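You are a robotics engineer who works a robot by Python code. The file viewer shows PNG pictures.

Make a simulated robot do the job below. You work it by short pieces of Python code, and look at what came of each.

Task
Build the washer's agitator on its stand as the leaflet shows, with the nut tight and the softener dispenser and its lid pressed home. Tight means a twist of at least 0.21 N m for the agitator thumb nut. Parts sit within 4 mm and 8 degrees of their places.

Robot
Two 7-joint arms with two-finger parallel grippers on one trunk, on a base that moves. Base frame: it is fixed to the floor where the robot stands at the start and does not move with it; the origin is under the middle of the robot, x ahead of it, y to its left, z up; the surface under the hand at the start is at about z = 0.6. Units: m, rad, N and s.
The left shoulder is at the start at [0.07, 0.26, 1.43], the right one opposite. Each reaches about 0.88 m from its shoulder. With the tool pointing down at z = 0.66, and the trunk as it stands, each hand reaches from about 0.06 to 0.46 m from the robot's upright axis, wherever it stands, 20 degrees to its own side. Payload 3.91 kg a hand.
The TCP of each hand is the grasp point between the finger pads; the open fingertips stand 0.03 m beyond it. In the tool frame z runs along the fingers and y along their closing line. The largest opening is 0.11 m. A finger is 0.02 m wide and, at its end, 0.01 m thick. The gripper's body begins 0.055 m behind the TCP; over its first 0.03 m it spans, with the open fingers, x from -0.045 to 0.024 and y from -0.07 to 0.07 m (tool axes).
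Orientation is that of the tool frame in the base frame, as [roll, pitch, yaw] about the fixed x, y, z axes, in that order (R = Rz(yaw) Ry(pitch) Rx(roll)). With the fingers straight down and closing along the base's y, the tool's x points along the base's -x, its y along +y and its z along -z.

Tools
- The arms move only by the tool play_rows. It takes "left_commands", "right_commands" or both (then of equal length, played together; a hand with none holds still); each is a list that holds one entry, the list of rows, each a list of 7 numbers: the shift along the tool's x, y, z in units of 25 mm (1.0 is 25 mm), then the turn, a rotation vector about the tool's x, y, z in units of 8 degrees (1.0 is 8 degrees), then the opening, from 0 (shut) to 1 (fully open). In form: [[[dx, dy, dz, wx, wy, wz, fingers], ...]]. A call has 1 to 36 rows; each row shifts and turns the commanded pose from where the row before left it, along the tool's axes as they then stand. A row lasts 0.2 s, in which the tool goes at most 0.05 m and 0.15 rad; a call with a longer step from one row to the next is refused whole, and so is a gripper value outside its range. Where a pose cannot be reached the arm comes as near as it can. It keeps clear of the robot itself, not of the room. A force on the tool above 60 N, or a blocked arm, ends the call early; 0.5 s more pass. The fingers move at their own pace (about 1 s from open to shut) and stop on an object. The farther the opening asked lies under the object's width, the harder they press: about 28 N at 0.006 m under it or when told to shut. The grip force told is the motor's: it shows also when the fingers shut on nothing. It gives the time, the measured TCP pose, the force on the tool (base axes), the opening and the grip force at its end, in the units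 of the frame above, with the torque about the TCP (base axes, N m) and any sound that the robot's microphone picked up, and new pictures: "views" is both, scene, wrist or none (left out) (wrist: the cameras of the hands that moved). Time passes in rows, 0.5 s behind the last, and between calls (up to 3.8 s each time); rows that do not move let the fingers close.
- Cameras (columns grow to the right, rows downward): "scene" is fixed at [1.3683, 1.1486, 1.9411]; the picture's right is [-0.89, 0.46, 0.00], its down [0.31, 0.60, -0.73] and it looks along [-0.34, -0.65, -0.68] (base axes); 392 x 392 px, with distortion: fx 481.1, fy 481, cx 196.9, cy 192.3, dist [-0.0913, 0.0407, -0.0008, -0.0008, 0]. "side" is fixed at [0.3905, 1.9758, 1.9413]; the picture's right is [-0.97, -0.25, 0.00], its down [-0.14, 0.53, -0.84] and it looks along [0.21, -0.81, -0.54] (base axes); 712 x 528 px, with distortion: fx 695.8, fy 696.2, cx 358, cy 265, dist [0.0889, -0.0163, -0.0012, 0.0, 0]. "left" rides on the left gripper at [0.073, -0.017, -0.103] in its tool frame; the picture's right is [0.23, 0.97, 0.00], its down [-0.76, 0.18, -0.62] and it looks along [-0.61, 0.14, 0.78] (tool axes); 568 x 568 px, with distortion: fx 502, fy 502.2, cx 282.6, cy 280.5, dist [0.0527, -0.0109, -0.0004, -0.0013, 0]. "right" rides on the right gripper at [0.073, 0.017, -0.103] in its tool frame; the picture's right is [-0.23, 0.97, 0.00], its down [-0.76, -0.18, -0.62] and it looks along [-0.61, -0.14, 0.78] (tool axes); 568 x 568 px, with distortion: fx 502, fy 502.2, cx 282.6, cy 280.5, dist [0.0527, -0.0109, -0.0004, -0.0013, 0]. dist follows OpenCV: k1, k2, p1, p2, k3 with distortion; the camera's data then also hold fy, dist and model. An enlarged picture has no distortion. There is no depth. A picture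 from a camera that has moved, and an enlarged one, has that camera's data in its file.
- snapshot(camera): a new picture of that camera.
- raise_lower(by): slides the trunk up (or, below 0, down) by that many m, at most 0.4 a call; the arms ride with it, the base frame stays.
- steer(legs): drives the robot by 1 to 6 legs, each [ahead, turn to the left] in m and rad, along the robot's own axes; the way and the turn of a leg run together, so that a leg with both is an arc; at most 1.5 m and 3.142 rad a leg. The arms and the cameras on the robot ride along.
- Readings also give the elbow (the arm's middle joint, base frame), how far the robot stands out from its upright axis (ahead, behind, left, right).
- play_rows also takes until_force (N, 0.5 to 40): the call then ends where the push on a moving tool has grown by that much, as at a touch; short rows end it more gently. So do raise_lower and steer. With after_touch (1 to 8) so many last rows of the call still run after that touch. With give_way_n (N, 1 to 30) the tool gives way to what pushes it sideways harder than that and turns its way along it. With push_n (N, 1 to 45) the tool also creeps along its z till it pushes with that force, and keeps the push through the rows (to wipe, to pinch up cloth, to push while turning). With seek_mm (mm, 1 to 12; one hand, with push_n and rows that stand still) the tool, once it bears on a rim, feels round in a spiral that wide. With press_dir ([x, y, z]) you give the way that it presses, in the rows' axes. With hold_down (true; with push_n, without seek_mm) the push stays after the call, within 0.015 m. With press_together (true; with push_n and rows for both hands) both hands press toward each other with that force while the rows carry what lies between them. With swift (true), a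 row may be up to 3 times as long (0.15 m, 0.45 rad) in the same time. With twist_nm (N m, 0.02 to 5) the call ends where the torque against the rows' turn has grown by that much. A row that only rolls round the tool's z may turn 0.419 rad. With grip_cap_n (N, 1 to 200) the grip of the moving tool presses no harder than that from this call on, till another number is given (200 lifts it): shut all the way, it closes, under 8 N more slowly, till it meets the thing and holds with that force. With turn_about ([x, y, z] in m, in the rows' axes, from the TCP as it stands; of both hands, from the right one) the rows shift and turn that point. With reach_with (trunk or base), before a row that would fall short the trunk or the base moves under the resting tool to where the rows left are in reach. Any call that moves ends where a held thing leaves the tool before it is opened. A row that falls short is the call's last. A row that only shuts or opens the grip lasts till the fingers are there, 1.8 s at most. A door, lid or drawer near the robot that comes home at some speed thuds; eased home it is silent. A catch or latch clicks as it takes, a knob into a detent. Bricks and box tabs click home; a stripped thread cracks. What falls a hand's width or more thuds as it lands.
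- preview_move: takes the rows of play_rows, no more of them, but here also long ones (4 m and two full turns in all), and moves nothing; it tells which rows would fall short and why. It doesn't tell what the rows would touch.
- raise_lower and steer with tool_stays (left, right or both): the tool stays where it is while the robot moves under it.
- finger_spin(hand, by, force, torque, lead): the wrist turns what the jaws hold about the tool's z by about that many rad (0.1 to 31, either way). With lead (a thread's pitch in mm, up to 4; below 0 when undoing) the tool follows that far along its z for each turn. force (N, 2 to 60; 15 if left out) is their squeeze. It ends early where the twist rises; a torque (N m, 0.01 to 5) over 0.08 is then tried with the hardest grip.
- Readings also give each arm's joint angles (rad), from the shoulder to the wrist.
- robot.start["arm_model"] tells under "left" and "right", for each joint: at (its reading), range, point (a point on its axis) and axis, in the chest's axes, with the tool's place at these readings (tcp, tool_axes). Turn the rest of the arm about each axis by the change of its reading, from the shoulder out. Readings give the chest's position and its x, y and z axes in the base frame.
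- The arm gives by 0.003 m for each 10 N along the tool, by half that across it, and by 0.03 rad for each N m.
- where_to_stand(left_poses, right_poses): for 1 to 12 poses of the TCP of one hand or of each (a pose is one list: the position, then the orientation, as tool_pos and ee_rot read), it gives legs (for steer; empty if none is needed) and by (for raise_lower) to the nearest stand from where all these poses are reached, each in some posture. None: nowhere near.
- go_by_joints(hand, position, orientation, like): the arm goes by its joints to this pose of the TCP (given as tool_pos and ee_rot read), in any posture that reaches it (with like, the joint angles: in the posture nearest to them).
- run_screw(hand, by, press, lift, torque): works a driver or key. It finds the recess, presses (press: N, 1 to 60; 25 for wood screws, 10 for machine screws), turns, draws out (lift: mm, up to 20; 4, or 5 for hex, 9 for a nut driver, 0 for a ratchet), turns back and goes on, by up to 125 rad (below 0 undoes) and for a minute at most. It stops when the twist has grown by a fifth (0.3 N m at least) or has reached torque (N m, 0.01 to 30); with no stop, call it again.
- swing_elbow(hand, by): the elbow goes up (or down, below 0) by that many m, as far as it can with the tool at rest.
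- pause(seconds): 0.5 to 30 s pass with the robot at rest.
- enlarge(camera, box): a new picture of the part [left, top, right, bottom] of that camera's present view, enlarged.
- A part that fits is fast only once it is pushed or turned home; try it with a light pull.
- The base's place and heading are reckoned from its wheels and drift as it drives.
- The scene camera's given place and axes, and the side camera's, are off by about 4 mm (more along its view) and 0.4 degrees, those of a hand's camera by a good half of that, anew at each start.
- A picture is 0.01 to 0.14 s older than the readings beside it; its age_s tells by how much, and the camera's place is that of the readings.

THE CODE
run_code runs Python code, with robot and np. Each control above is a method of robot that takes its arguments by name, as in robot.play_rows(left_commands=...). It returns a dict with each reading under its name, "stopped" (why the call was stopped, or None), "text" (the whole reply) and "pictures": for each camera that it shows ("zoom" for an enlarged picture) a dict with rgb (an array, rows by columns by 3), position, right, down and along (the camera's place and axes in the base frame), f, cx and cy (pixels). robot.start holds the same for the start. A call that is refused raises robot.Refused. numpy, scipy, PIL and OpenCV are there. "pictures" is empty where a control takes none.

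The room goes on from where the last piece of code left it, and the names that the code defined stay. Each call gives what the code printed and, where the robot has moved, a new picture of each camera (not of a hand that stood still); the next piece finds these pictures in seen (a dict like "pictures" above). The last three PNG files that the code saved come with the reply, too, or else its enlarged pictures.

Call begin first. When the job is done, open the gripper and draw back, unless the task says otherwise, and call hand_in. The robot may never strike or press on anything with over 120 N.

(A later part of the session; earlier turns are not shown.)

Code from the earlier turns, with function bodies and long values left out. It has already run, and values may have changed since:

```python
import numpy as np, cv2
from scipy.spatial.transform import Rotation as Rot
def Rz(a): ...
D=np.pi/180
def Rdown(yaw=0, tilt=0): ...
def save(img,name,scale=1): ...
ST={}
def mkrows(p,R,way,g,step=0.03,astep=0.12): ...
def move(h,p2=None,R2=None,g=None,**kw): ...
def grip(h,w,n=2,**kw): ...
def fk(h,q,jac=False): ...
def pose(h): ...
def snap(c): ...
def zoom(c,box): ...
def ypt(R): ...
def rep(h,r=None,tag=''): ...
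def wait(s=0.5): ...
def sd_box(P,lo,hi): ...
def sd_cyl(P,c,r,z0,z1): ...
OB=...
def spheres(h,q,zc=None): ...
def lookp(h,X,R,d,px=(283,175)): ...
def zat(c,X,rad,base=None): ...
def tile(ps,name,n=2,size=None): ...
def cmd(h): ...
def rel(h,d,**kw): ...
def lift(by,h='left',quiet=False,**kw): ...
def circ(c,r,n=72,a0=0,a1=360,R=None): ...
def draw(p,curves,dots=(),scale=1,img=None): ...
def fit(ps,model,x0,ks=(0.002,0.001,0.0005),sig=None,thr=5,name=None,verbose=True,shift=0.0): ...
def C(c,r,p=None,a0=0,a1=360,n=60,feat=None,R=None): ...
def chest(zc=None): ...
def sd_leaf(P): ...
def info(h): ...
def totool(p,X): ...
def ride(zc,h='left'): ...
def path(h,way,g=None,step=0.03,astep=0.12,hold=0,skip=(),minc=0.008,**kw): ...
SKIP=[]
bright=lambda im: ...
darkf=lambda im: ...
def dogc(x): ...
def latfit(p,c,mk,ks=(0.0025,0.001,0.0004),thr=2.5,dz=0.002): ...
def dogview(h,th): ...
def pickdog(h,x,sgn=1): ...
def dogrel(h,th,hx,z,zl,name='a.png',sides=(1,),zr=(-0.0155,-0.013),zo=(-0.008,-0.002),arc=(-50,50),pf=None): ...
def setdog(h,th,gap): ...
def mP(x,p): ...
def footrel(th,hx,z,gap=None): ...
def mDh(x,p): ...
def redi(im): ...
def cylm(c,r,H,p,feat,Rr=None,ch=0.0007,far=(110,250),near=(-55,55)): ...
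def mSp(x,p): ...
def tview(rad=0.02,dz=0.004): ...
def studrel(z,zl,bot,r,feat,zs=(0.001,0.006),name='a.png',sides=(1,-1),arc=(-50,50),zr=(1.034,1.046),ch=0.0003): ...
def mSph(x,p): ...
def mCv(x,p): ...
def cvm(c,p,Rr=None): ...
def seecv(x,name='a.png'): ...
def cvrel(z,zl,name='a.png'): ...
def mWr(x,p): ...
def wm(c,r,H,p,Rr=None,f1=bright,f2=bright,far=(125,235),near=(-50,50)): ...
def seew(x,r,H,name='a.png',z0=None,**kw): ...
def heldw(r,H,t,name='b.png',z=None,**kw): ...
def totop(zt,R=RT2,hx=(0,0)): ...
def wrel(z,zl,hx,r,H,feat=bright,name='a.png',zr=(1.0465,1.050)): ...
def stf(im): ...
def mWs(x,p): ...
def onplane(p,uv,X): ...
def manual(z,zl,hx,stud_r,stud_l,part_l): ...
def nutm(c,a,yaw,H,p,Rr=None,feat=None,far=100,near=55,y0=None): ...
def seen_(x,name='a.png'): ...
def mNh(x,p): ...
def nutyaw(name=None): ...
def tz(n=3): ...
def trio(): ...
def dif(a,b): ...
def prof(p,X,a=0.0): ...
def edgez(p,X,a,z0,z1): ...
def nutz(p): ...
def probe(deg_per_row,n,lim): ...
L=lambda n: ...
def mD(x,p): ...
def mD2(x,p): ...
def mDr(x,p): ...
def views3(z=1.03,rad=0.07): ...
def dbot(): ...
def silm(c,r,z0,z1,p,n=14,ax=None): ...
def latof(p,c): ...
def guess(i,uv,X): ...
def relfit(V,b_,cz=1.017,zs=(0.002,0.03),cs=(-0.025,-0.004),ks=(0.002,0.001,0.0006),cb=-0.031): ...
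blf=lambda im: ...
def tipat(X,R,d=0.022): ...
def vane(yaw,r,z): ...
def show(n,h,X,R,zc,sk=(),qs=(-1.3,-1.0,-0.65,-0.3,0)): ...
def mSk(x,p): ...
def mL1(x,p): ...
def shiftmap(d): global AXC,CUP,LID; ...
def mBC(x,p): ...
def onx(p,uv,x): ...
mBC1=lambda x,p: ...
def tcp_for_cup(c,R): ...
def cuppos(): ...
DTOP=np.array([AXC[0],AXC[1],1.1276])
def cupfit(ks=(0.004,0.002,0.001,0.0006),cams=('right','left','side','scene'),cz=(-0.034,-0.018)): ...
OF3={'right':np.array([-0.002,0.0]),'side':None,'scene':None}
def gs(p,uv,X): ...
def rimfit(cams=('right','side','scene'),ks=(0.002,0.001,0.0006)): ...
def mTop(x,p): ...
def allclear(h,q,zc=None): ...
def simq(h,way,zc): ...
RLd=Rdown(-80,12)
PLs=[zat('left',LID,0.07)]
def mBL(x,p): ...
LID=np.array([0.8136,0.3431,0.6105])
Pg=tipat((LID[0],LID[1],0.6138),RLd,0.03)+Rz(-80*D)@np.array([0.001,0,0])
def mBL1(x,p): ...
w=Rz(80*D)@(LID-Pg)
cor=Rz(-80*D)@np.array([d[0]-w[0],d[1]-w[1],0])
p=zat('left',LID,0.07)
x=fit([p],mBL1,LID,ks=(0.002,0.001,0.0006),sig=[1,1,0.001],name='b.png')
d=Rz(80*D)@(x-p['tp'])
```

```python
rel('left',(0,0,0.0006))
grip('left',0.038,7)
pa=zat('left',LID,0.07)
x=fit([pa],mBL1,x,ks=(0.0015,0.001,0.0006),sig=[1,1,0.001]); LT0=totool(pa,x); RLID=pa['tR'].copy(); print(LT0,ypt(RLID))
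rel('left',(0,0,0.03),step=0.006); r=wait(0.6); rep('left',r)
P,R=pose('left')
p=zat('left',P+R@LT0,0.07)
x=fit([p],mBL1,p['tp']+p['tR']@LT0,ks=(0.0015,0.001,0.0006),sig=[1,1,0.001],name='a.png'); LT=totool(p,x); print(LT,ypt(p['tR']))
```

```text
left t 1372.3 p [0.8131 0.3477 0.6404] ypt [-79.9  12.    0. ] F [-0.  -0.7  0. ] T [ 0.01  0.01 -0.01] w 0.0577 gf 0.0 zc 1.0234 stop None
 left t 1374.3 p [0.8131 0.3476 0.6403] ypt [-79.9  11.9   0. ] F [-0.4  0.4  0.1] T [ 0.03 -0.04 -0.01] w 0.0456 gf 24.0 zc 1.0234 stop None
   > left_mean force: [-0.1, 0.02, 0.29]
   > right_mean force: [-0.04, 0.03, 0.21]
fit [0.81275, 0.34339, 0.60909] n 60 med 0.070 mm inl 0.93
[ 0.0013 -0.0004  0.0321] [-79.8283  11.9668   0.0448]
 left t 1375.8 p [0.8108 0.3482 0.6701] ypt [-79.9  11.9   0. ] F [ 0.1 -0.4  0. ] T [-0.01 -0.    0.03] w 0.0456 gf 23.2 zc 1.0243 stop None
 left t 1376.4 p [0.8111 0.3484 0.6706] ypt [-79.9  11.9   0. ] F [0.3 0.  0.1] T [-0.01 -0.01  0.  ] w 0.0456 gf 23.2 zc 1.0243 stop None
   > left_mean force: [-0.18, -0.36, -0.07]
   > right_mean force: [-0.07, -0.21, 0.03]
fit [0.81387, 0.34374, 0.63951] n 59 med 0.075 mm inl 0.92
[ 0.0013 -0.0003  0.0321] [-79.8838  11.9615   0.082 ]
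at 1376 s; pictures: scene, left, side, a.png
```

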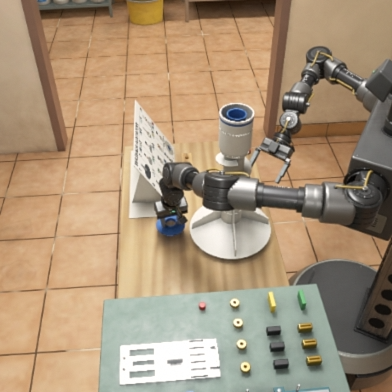

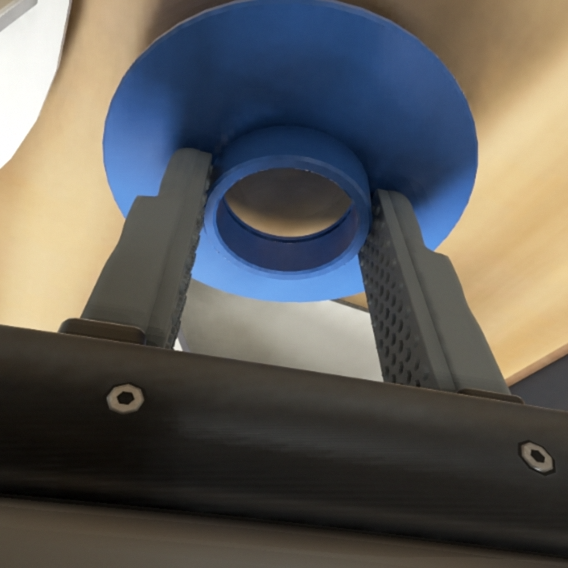

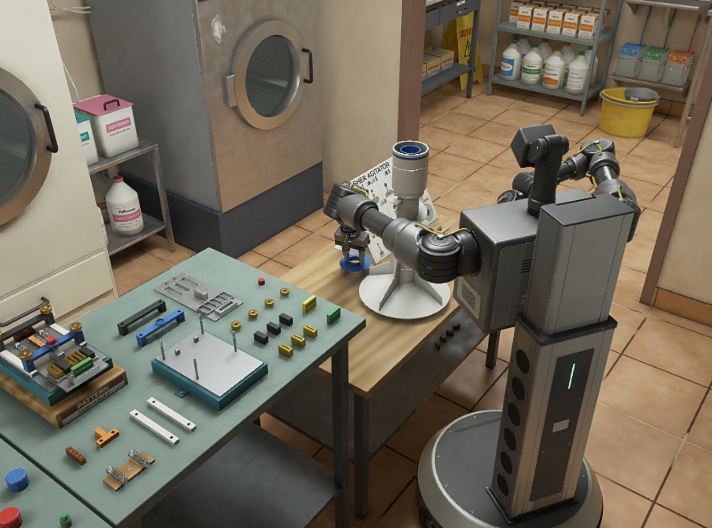

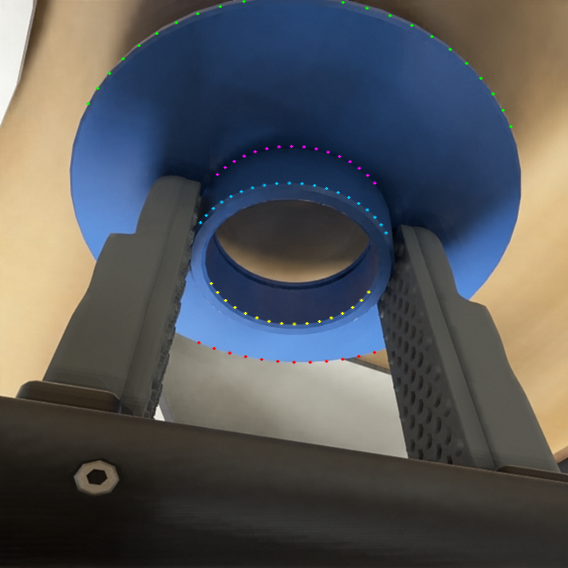

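```python
path('left',[((0.81,0.365,0.72),RLd),((0.80,0.42,0.77),RLd),((0.745,0.525,0.83),Rdown(-68,12))],step=0.02); info('left')
lift(1.42-ST['chest position'][2]); info('left')
RWR=Rdown(48,56); PWR=lookp('right',(DTOP[0],DTOP[1],1.135),RWR,0.29,px=(283,215)); print(PWR,pose('right')[0])
path('right',[(PWR,RWR)],step=0.015); info('right')
RT=Rdown(-75,12)
def tcp_for_lid(c,R): return np.array(c)-R@LT
SKIP[:]=['agi']
path('left',[((0.67,0.45,1.215),Rdown(-72,12)),(tcp_for_lid((0.5955,0.3675,1.165),RT),RT)],step=0.015); wait(0.5); info('left')
def lidpos():
    P,R=pose('left'); return P+R@LT
pr=zat('right',DTOP+[0,0,0.018],0.07); c=lidpos(); print(c)
save(draw(pr,[circ(DTOP,0.0516),circ(c,0.053)]),'a.png',1.5)
```

```text
left t 1379.7 p [0.7436 0.5236 0.8313] ypt [-68.   12.    0.3] F [ 0.  -0.5  0.3] T [-0.01 -0.02 -0.04] w 0.0456 gf 22.8 zc 1.0218 stop None
   q [2.019, 0.932, -2.011, 1.895, -1.222, 0.148, 1.944] (0.086, 'agi', 10)
 left t 1385.2 p [0.7463 0.5245 1.2282] ypt [-68.   12.    0.3] F [-0.6  0.2 -0.7] T [ 0.02  0.01 -0.02] w 0.0456 gf 23.4 zc 1.4197 stop None
   q [2.021, 0.929, -2.012, 1.894, -1.222, 0.15, 1.943] (0.185, 'agi', 10)
[0.4729 0.2601 1.1554] [0.4521 0.2624 1.2002]
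 right t 1386.6 p [0.4712 0.2601 1.1536] ypt [48.3 56.  -0.1] F [-0.2  0.5 -0.1] T [ 0.01 -0.02  0.  ] w 0.1099 gf 0.0 zc 1.4197 stop None
   q [1.449, 0.607, -1.869, 2.089, -0.298, -0.166, 1.358] (0.153, 'agi', 12)
 left t 1390.3 p [0.5934 0.3719 1.1981] ypt [-74.8  12.   -0.1] F [-0.4 -0.6 -0.2] T [ 0.01  0.01 -0.01] w 0.0456 gf 23.6 zc 1.4228 stop None
   q [1.89, 0.487, -1.915, 2.084, -1.133, -0.003, 2.447] (0.117, 'agi', 15)
[0.5944 0.3664 1.1665]
at 1391 s; pictures: scene, right, left, side, a.png
```

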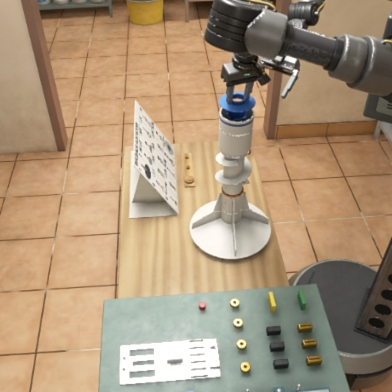

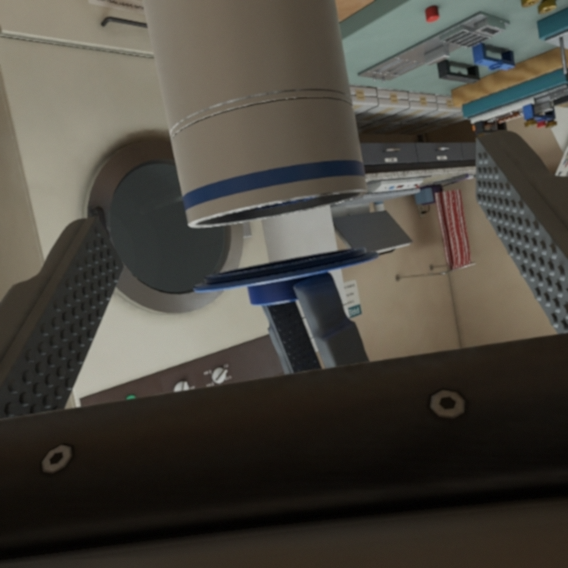

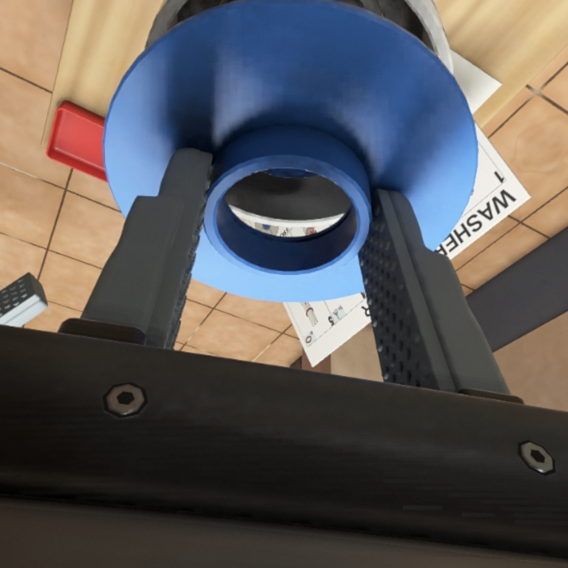

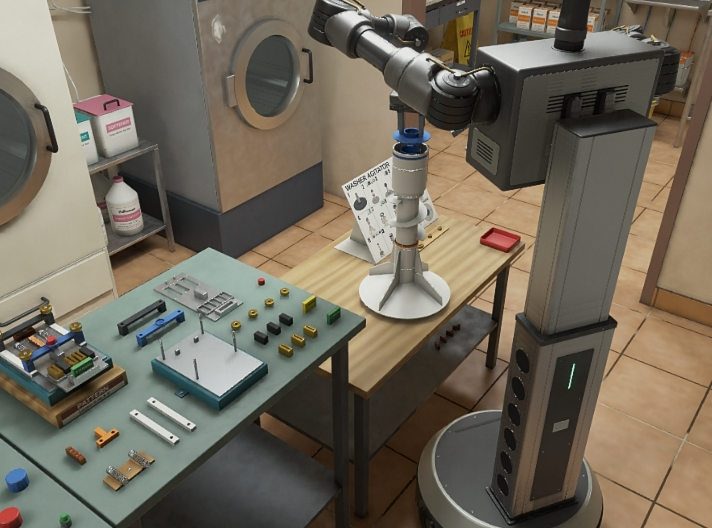

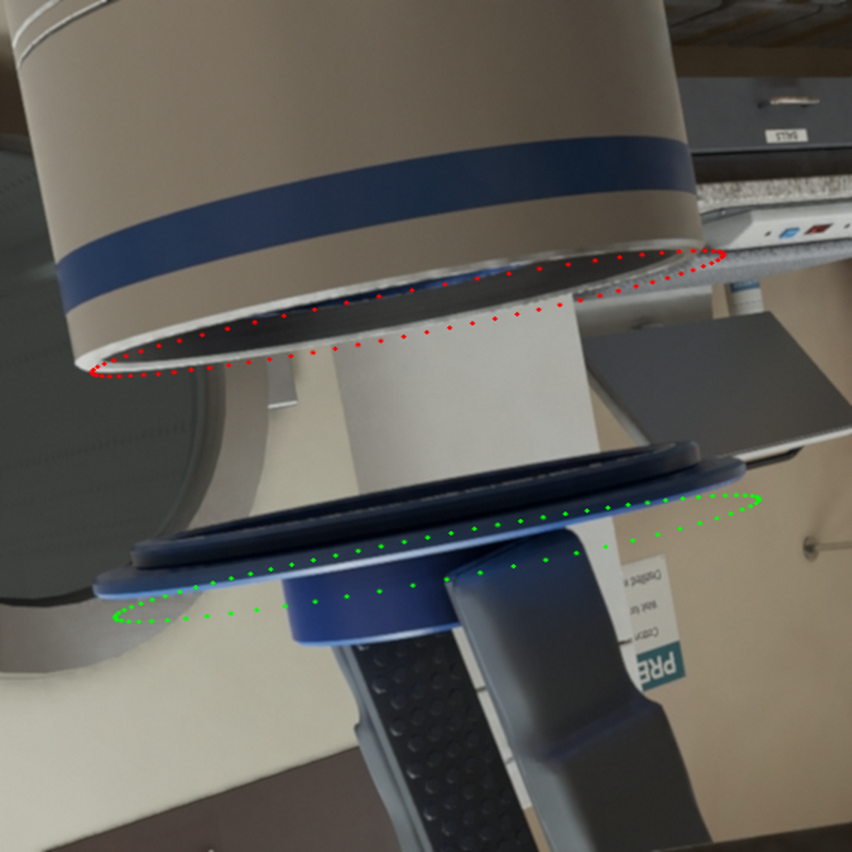

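```python
r=rel('left',(0,0,-0.0235),step=0.004,until_force=3); wait(0.5)
OF3['right']=np.array([-0.003,-0.001])
def lidfit(cams=('right','side','scene'),ks=(0.002,0.001,0.0006)):
    c=lidpos(); rows=[]; ims=[]
    for n in cams:
        p0=snap(n); l,d=latof(p0,DTOP); o=OF3[n]
        p=zat(n,DTOP+l*o[0]+[0,0,o[1]],{'right':0.065,'side':0.075,'scene':0.07}[n],base=p0)
        def m1(x,p):
            cc=DTOP+l*x[0]+[0,0,x[1]]
            return [silm(cc,0.0516+x[2],-0.04,-0.018,p),C(cc+[0,0,-0.0075],0.0516+x[2],p,-60,60,n=20,feat=lambda im:im[...,2]-im[...,0]*1.5)]
        x1=fit([p],lambda x,p:m1(x,p)[:1],[o[0],o[1],0],ks=ks,thr=2,sig=[1,0.0003,0.0005],verbose=False)
        def m2(x,p):
            cc=c+l*x[0]+[0,0,x[1]]
            if n=='right': return [silm(cc,0.0529+x[2],-0.0023,-0.0009,p,n=4),silm(cc,0.0231,0.003,0.011,p,n=6)]
            return [C(cc+[0,0,-0.0015],0.0529+x[2],p,60,120,n=12,feat=blf),C(cc+[0,0,-0.0015],0.0529+x[2],p,-120,-60,n=12,feat=blf),C(cc,0.0529+x[2],p,140,220,n=12,feat=blf)]
        x2=fit([p],(lambda x,p:m2(x,p)[:1]) if n=='right' else m2,OF3.get((n,3),[x1[0],x1[1]-0.002,0]),ks=ks,thr=2,sig=[1,0.0003 if n=='right' else 1,0.0005],verbose=False); OF3[(n,3)]=x2
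        e=(c-DTOP)@l+x2[0]-x1[0]; print(n,np.round(l[:2],2),'rim',np.round(x1*1e3,1),'lid',np.round(x2*1e3,1),'off %.2f'%(e*1e3),'dz %.1f'%((c[2]+x2[1]-DTOP[2]-x1[1])*1e3))
        ims.append(draw(p,[m[0] for m in m1(x1,p)[:1]+m2(x2,p)])); rows.append((l[:2],e))
    A=np.array([r[0] for r in rows]); y=np.array([r[1] for r in rows])
    e=np.linalg.lstsq(A,y,rcond=None)[0]; print('lid - disp',np.round(e*1e3,2),'res',np.round((A@e-y)*1e3,2),'lid top',np.round(c,4))
    for im,nm in zip(ims,'abc'): save(im,nm+'.png',1.5 if im.shape[0]!=528 else 1)
    return e
e=lidfit()
```

```text
left t 1392.4 p [0.5946 0.3722 1.1739] ypt [-74.7  12.   -0.1] F [-0.6 -0.3 -0.4] T [-0.03 -0.   -0.02] w 0.0456 gf 23.2 zc 1.4229 stop None
right [-0.66  0.75] rim [-2.5 -1.  -0.1] lid [-1.3 -3.   0.7] off -1.70 dz 12.8
side [0.85 0.53] rim [25.7  0.9  0.5] lid [24.2 -0.1  1.3] off -0.22 dz 13.9
scene [ 0.98 -0.18] rim [ 2.  -3.8  1.3] lid [ 0.6 -4.5  2. ] off 1.34 dz 14.1
lid - disp [ 0.89 -1.64] res [-0.12  0.11 -0.17] lid top [0.5955 0.3669 1.1424]
at 1393 s; pictures: scene, left, side, a.png, b.png, c.png
```

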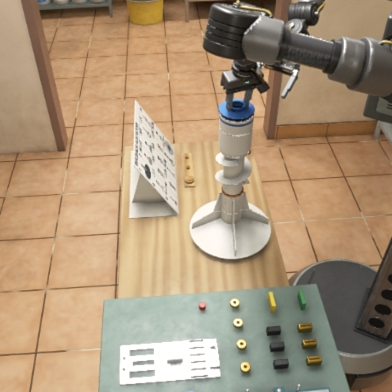

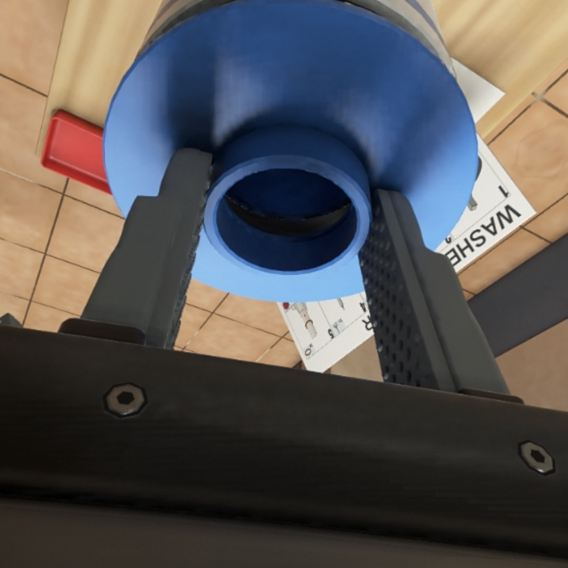

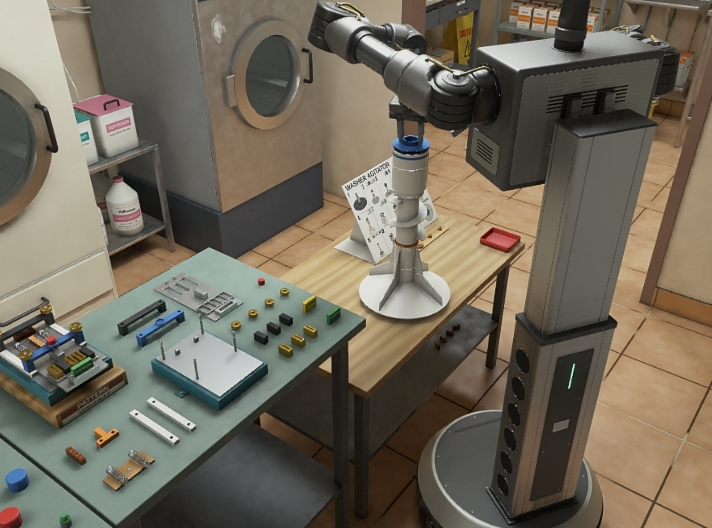

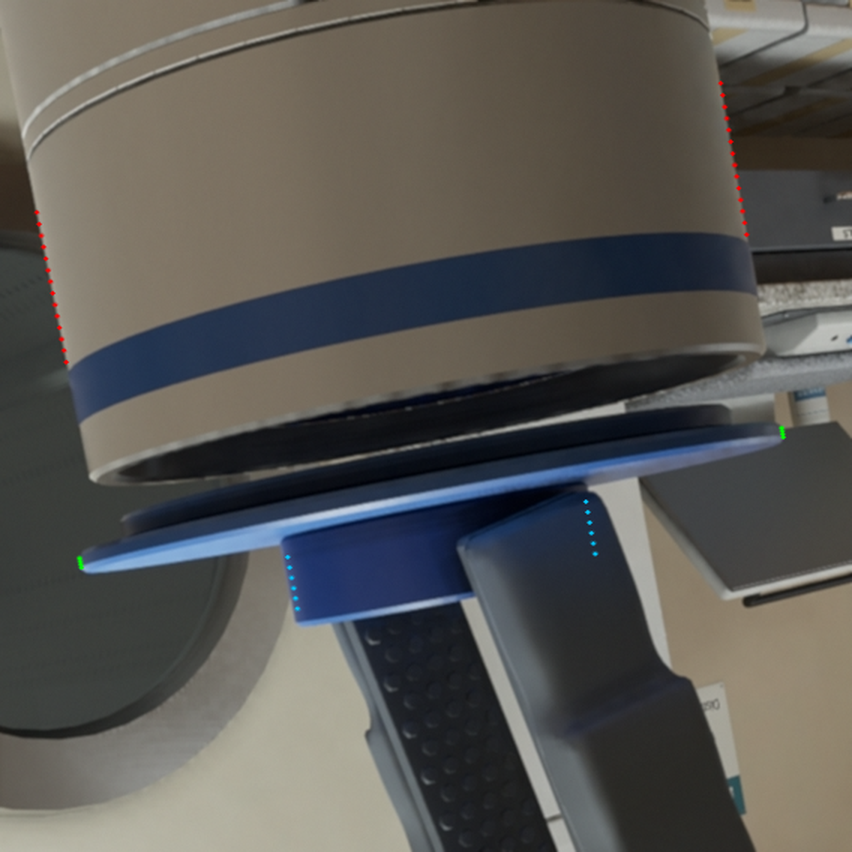

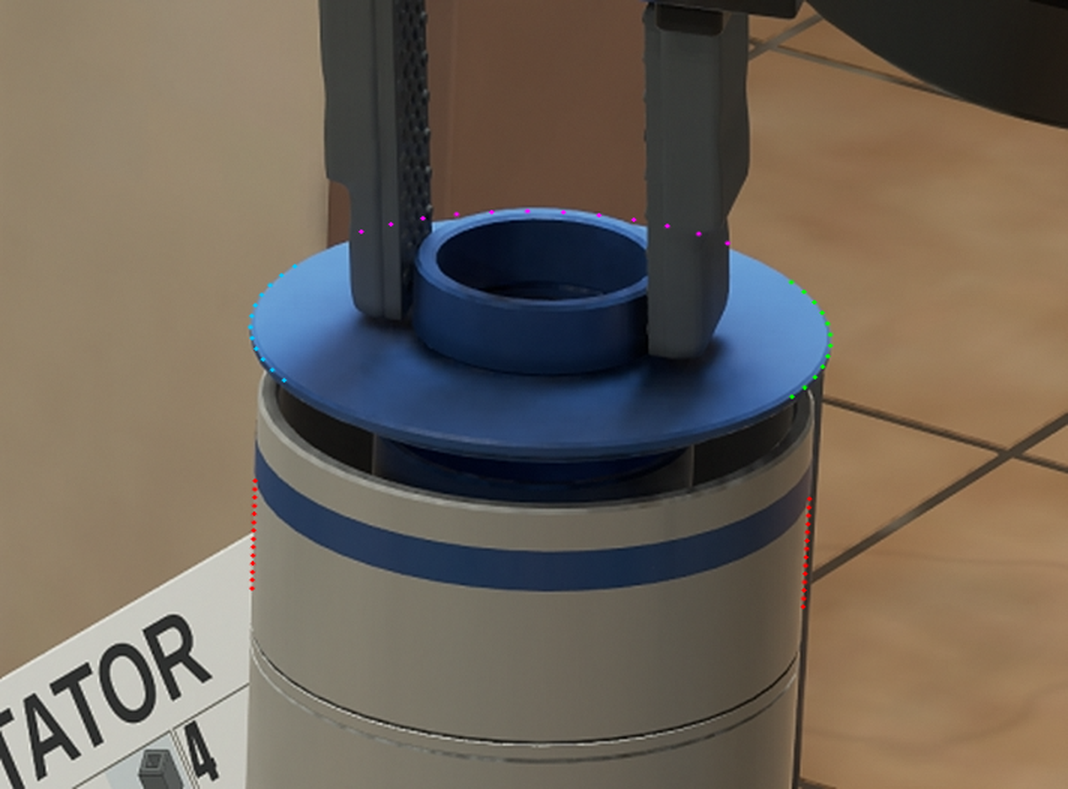

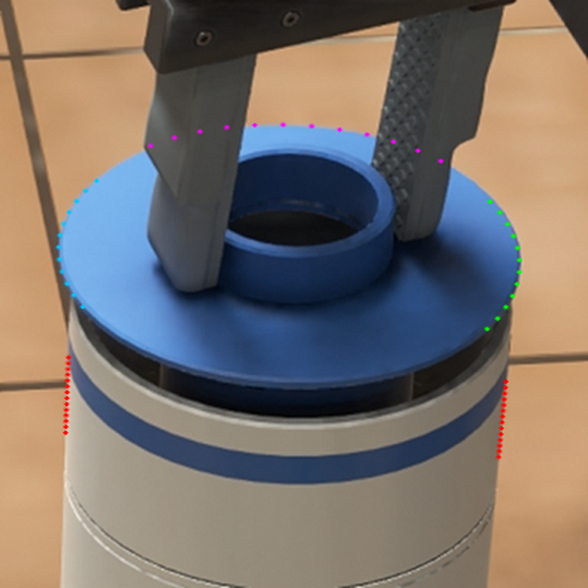

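```python
rel('left',(-0.0008,0.0014,0))
r=rel('left',(0,0,-0.003),step=0.0015,until_force=3); wait(0.5)
e=lidfit()
```

```text
left t 1393.4 p [0.5937 0.3744 1.1727] ypt [-74.7  12.   -0.1] F [ 0.7  0.3 -0.6] T [0.02 0.01 0.  ] w 0.0456 gf 23.4 zc 1.4228 stop None
 left t 1394.1 p [0.5945 0.373  1.1707] ypt [-74.8  12.   -0.1] F [ 0.6 -0.1 -0.1] T [-0.   -0.02 -0.07] w 0.0456 gf 23.8 zc 1.4228 stop None
right [-0.66  0.75] rim [-2.5 -1.  -0.1] lid [-0.6 -3.   1.1] off -0.36 dz 9.4
side [0.85 0.53] rim [25.7  0.9  0.5] lid [23.7  0.2  1.3] off -0.25 dz 10.8
scene [ 0.98 -0.18] rim [ 2.  -3.8  1.3] lid [-0.  -4.   2.1] off 0.57 dz 11.2
lid - disp [ 0.22 -0.52] res [-0.18  0.17 -0.26] lid top [0.5955 0.3678 1.139 ]
at 1395 s; pictures: scene, left, side, a.png, b.png, c.png
```

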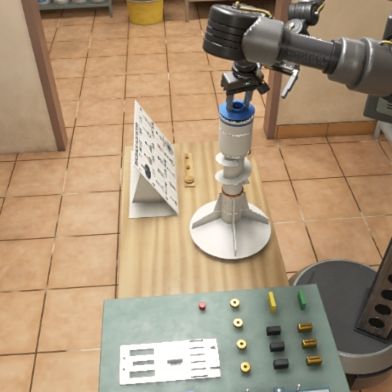

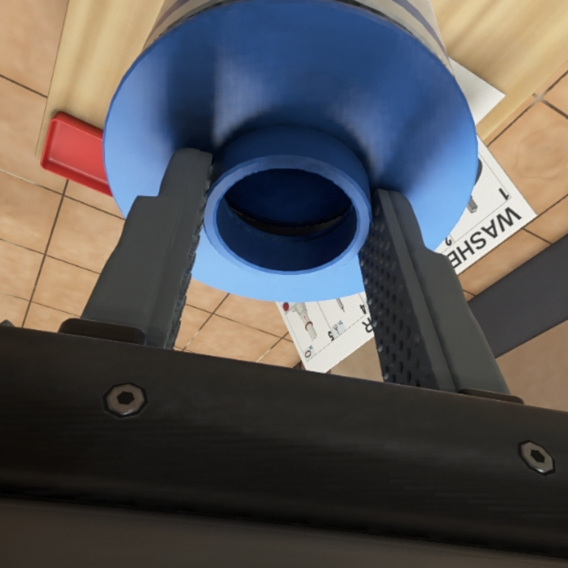

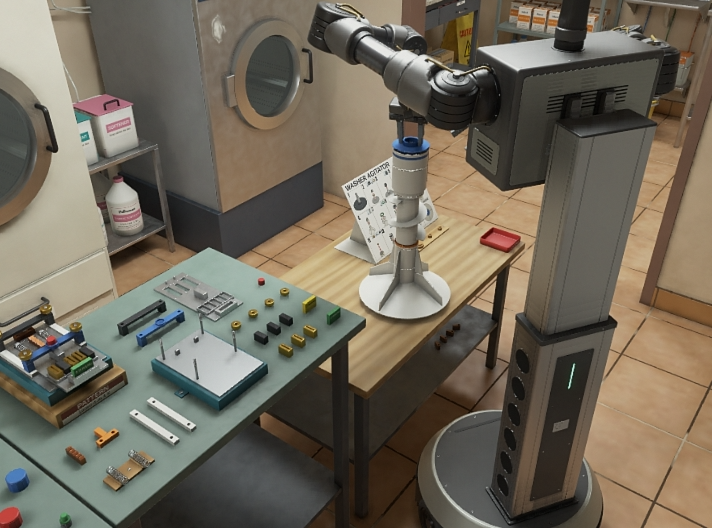

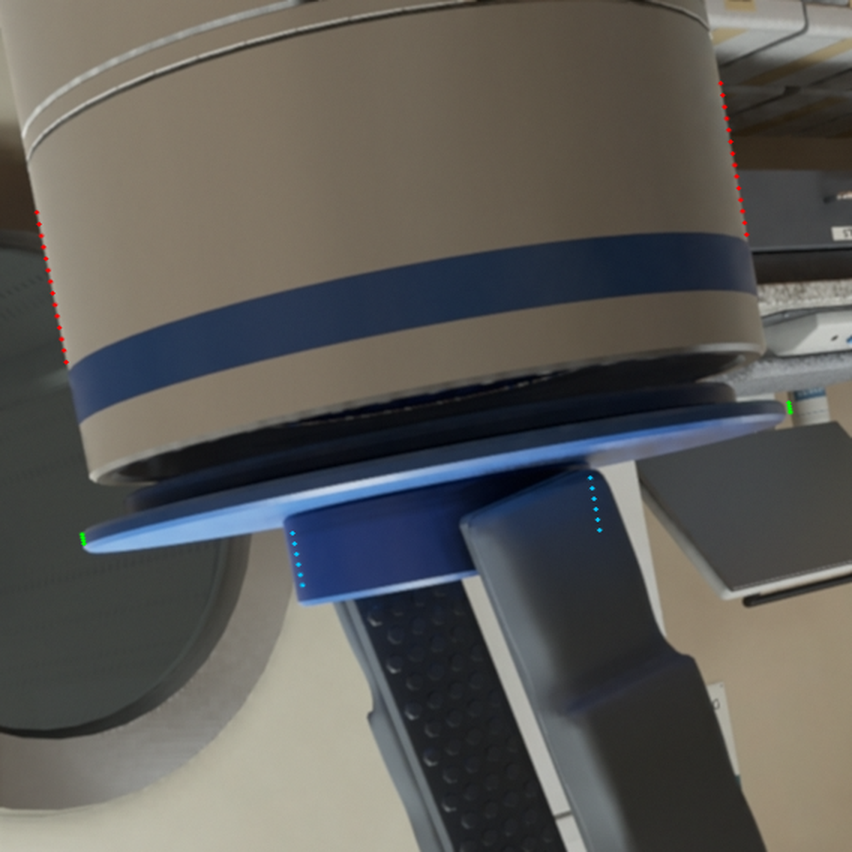

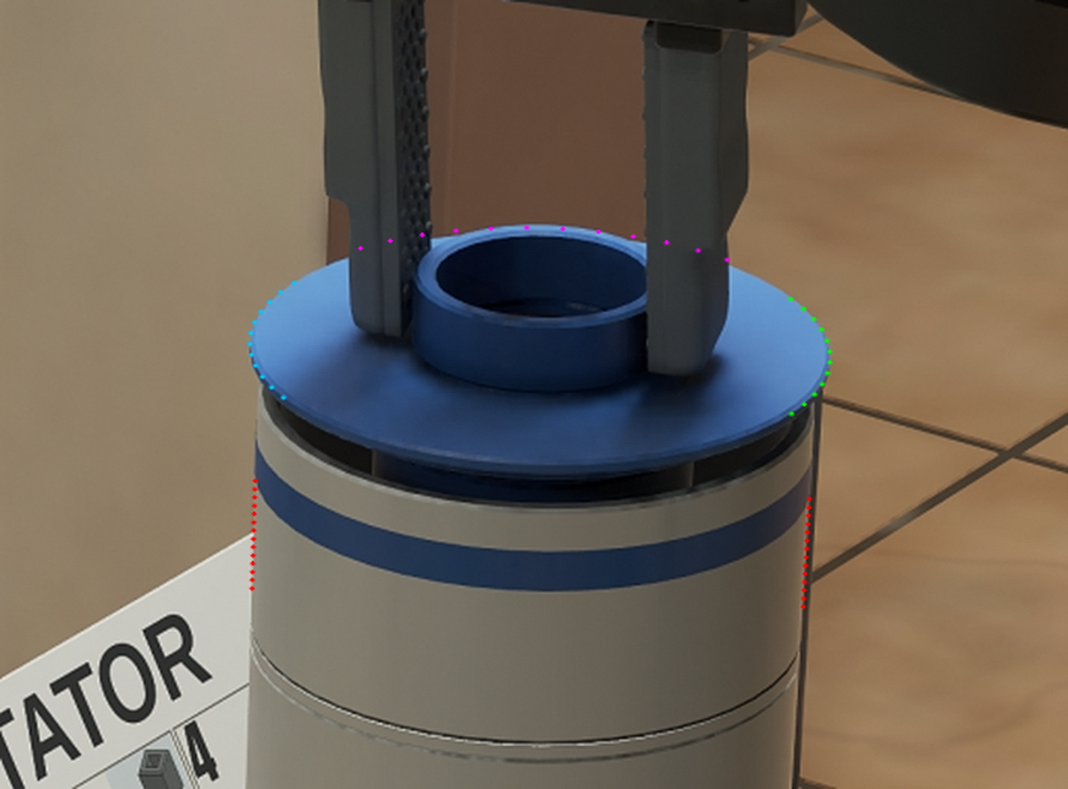

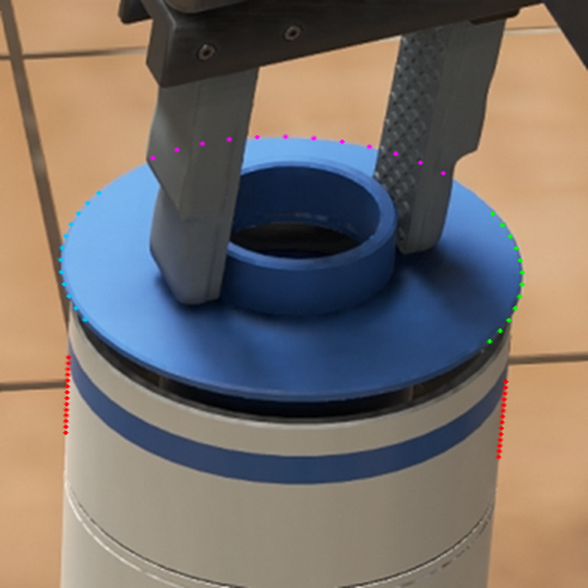

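```python
r=rel('left',(0,0.0003,-0.014),step=0.001,until_force=8); r=wait(0.6); rep('left',r)
e=lidfit()
```

```text
left t 1397.7 p [0.5944 0.3745 1.1633] ypt [-74.8  12.1  -0.1] F [-0.6  0.7  1.8] T [-0.   -0.07  0.03] w 0.0456 gf 23.8 zc 1.4227 stop stopped in row 13 (left hand): the force on the tool changed by as much as was asked; the commanded pose now lies on the row's line, as far along as the tool got
   > stopped in row 13 (left hand): the force on the tool changed by as much as was asked; the commanded pose now lies on the row's line, as far along as the tool got
 left t 1398.3 p [0.5941 0.3747 1.1633] ypt [-74.7  12.1  -0.1] F [0.8 0.5 1. ] T [-0.04 -0.07  0.  ] w 0.0456 gf 23.2 zc 1.4228 stop None
   > left_mean force: [0.47, 0.07, 0.55]
   > right_mean force: [-0.13, -0.17, 0.06]
right [-0.66  0.75] rim [-3.1 -1.  -0.1] lid [-1.2 -3.   2.3] off 1.09 dz 2.0
side [0.85 0.53] rim [25.9  0.9  0.5] lid [23.   1.2  1.3] off -0.53 dz 4.3
scene [ 0.98 -0.18] rim [ 2.6 -3.8  1.3] lid [ 0.7 -2.7  2.1] off 0.14 dz 5.2
lid - disp [-0.44  0.47] res [-0.45  0.41 -0.66] lid top [0.5952 0.3693 1.1316]
at 1398 s; pictures: scene, left, side, a.png, b.png, c.png
```

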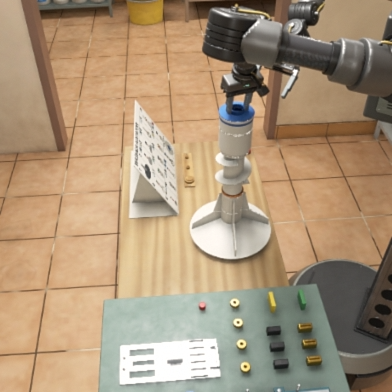

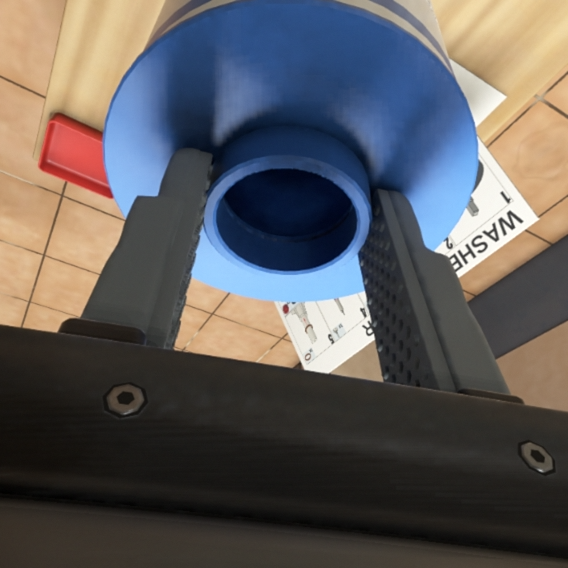

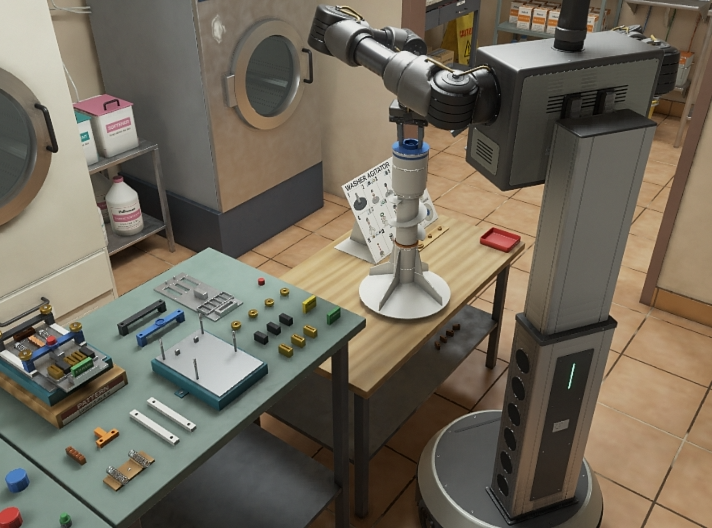

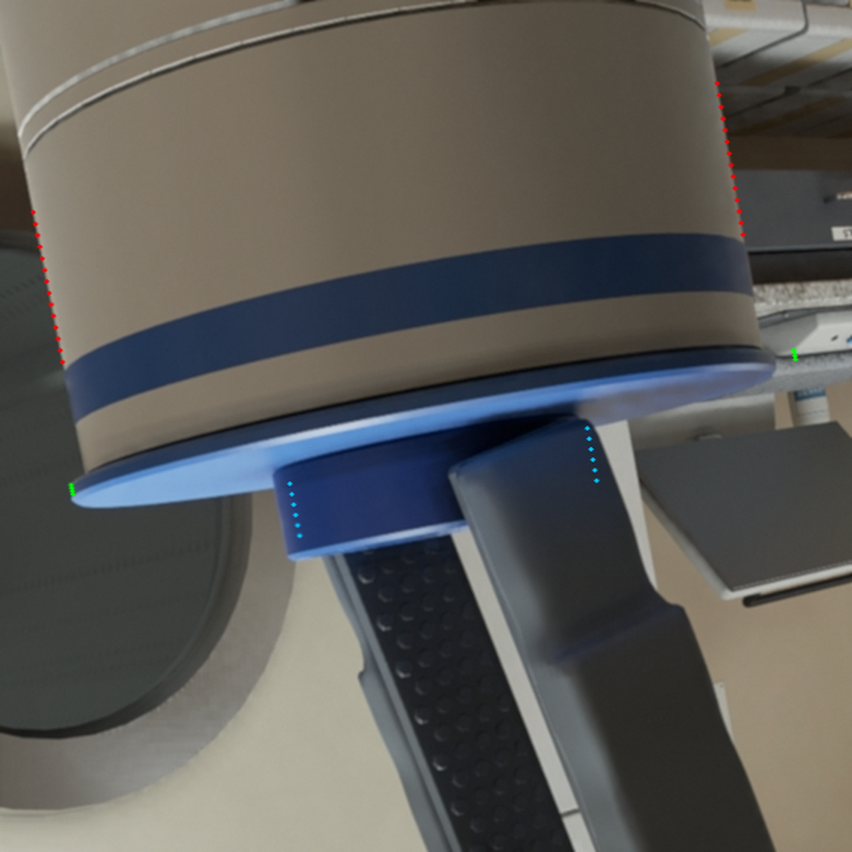

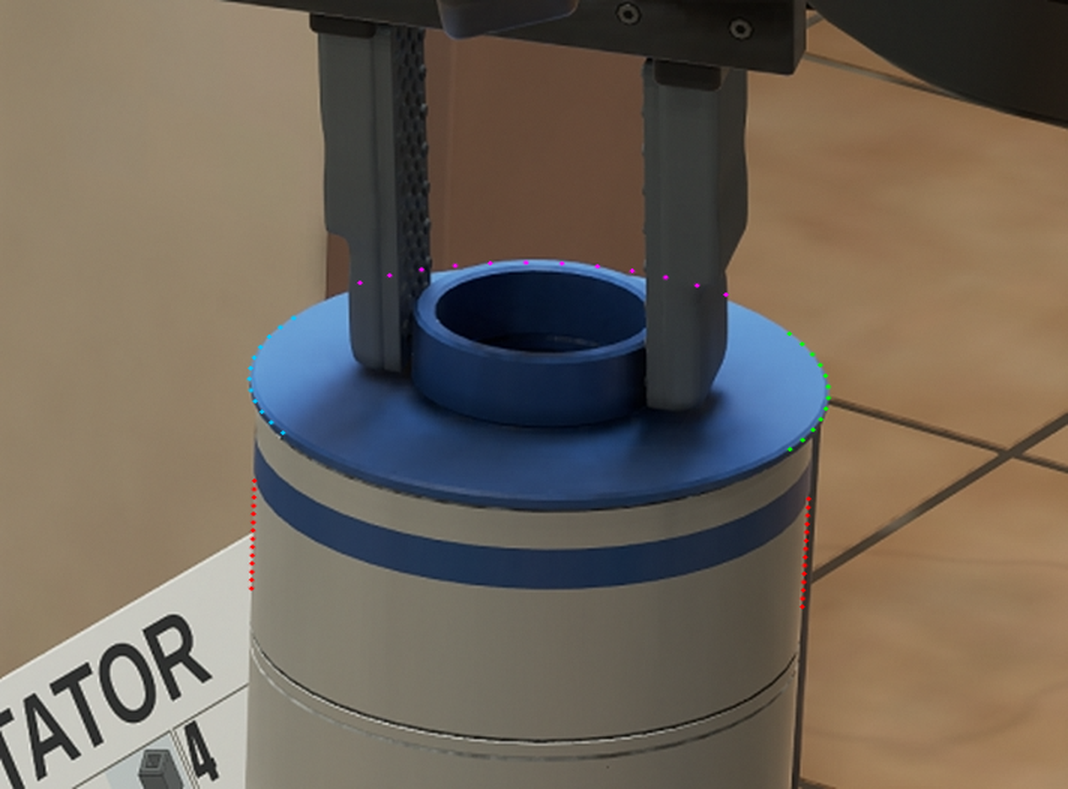

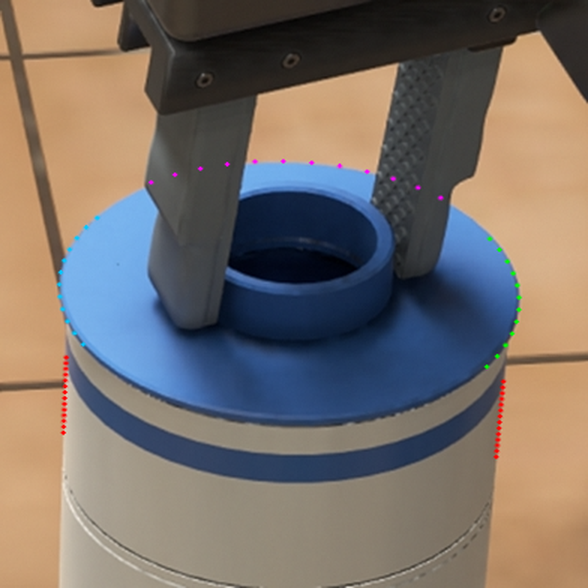

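```python
r=rel('left',(0,0,-0.014),step=0.001,until_force=22); r=wait(0.6); rep('left',r)
pr=zat('right',DTOP+[0,0,0.0],0.065); save(pr['rgb'],'a.png',1.5)
```

```text
left t 1401.2 p [0.5933 0.3717 1.1631] ypt [-74.5  12.4  -0.1] F [-1.1 -0.8  2.6] T [-0.11  0.11 -0.01] w 0.0459 gf 23.4 zc 1.4226 stop stopped in row 12 (left hand): the force on the tool changed by as much as was asked; the commanded pose now lies on the row's line, as far along as the tool got
   > heard: snap
   > stopped in row 12 (left hand): the force on the tool changed by as much as was asked; the commanded pose now lies on the row's line, as far along as the tool got
 left t 1401.8 p [0.5925 0.3742 1.1631] ypt [-75.   12.4   0.1] F [ 0.3 -0.5  2.3] T [-0.17  0.06  0.07] w 0.0459 gf 23.2 zc 1.4228 stop None
   > left_mean force: [0.01, -0.08, 2.78]
   > right_mean force: [0.33, -0.11, 0.1]
at 1402 s; pictures: scene, side, a.png
```

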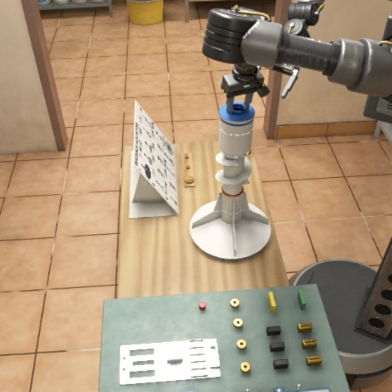

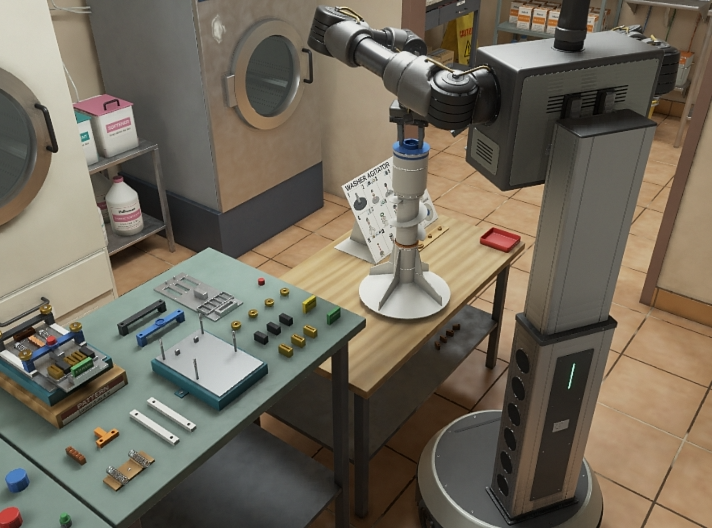

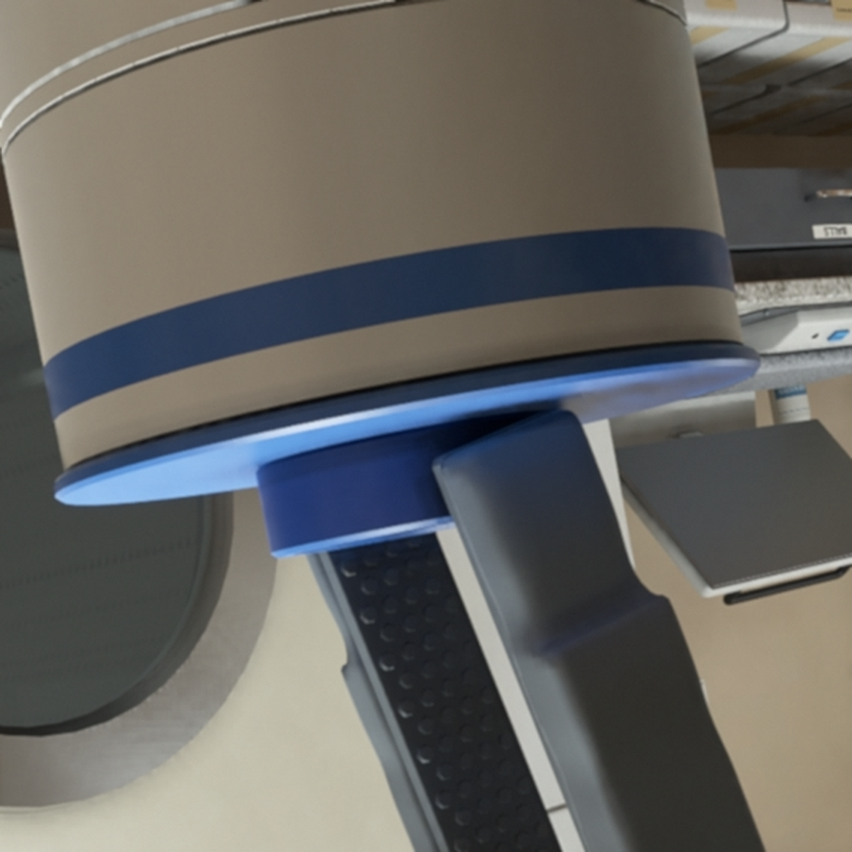

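```python
grip('left',0.062,6)
r=rel('left',(0,0,0.05),step=0.005,until_force=3); wait(1.0)
pr=zat('right',DTOP+[0,0,0.0],0.075); pl=snap('left')
p0=snap('side'); l,d=latof(p0,DTOP)
s1=zat('side',DTOP+l*0.0257+[0,0,-0.06],0.13,base=p0)
tile([pr,pl],'a.png'); save(s1['rgb'],'b.png')
s2=zoom('side',[350,240,470,329]); save(s2['rgb'],'c.png')
```

```text
left t 1403.3 p [0.5943 0.3734 1.1633] ypt [-75.   11.9   0.1] F [0.1 0.1 0.4] T [-0.   -0.02  0.  ] w 0.0618 gf 0.0 zc 1.4229 stop None
   > left_mean force: [0.26, 0.03, 1.24]
   > right_mean force: [0.03, 0.05, -0.24]
 left t 1405.7 p [0.593  0.3739 1.2132] ypt [-75.   11.9   0.1] F [ 0.4 -0.  -0.5] T [ 0.   -0.03  0.  ] w 0.0618 gf 0.0 zc 1.4228 stop None
at 1407 s; pictures: scene, left, side, a.png, b.png, c.png
```

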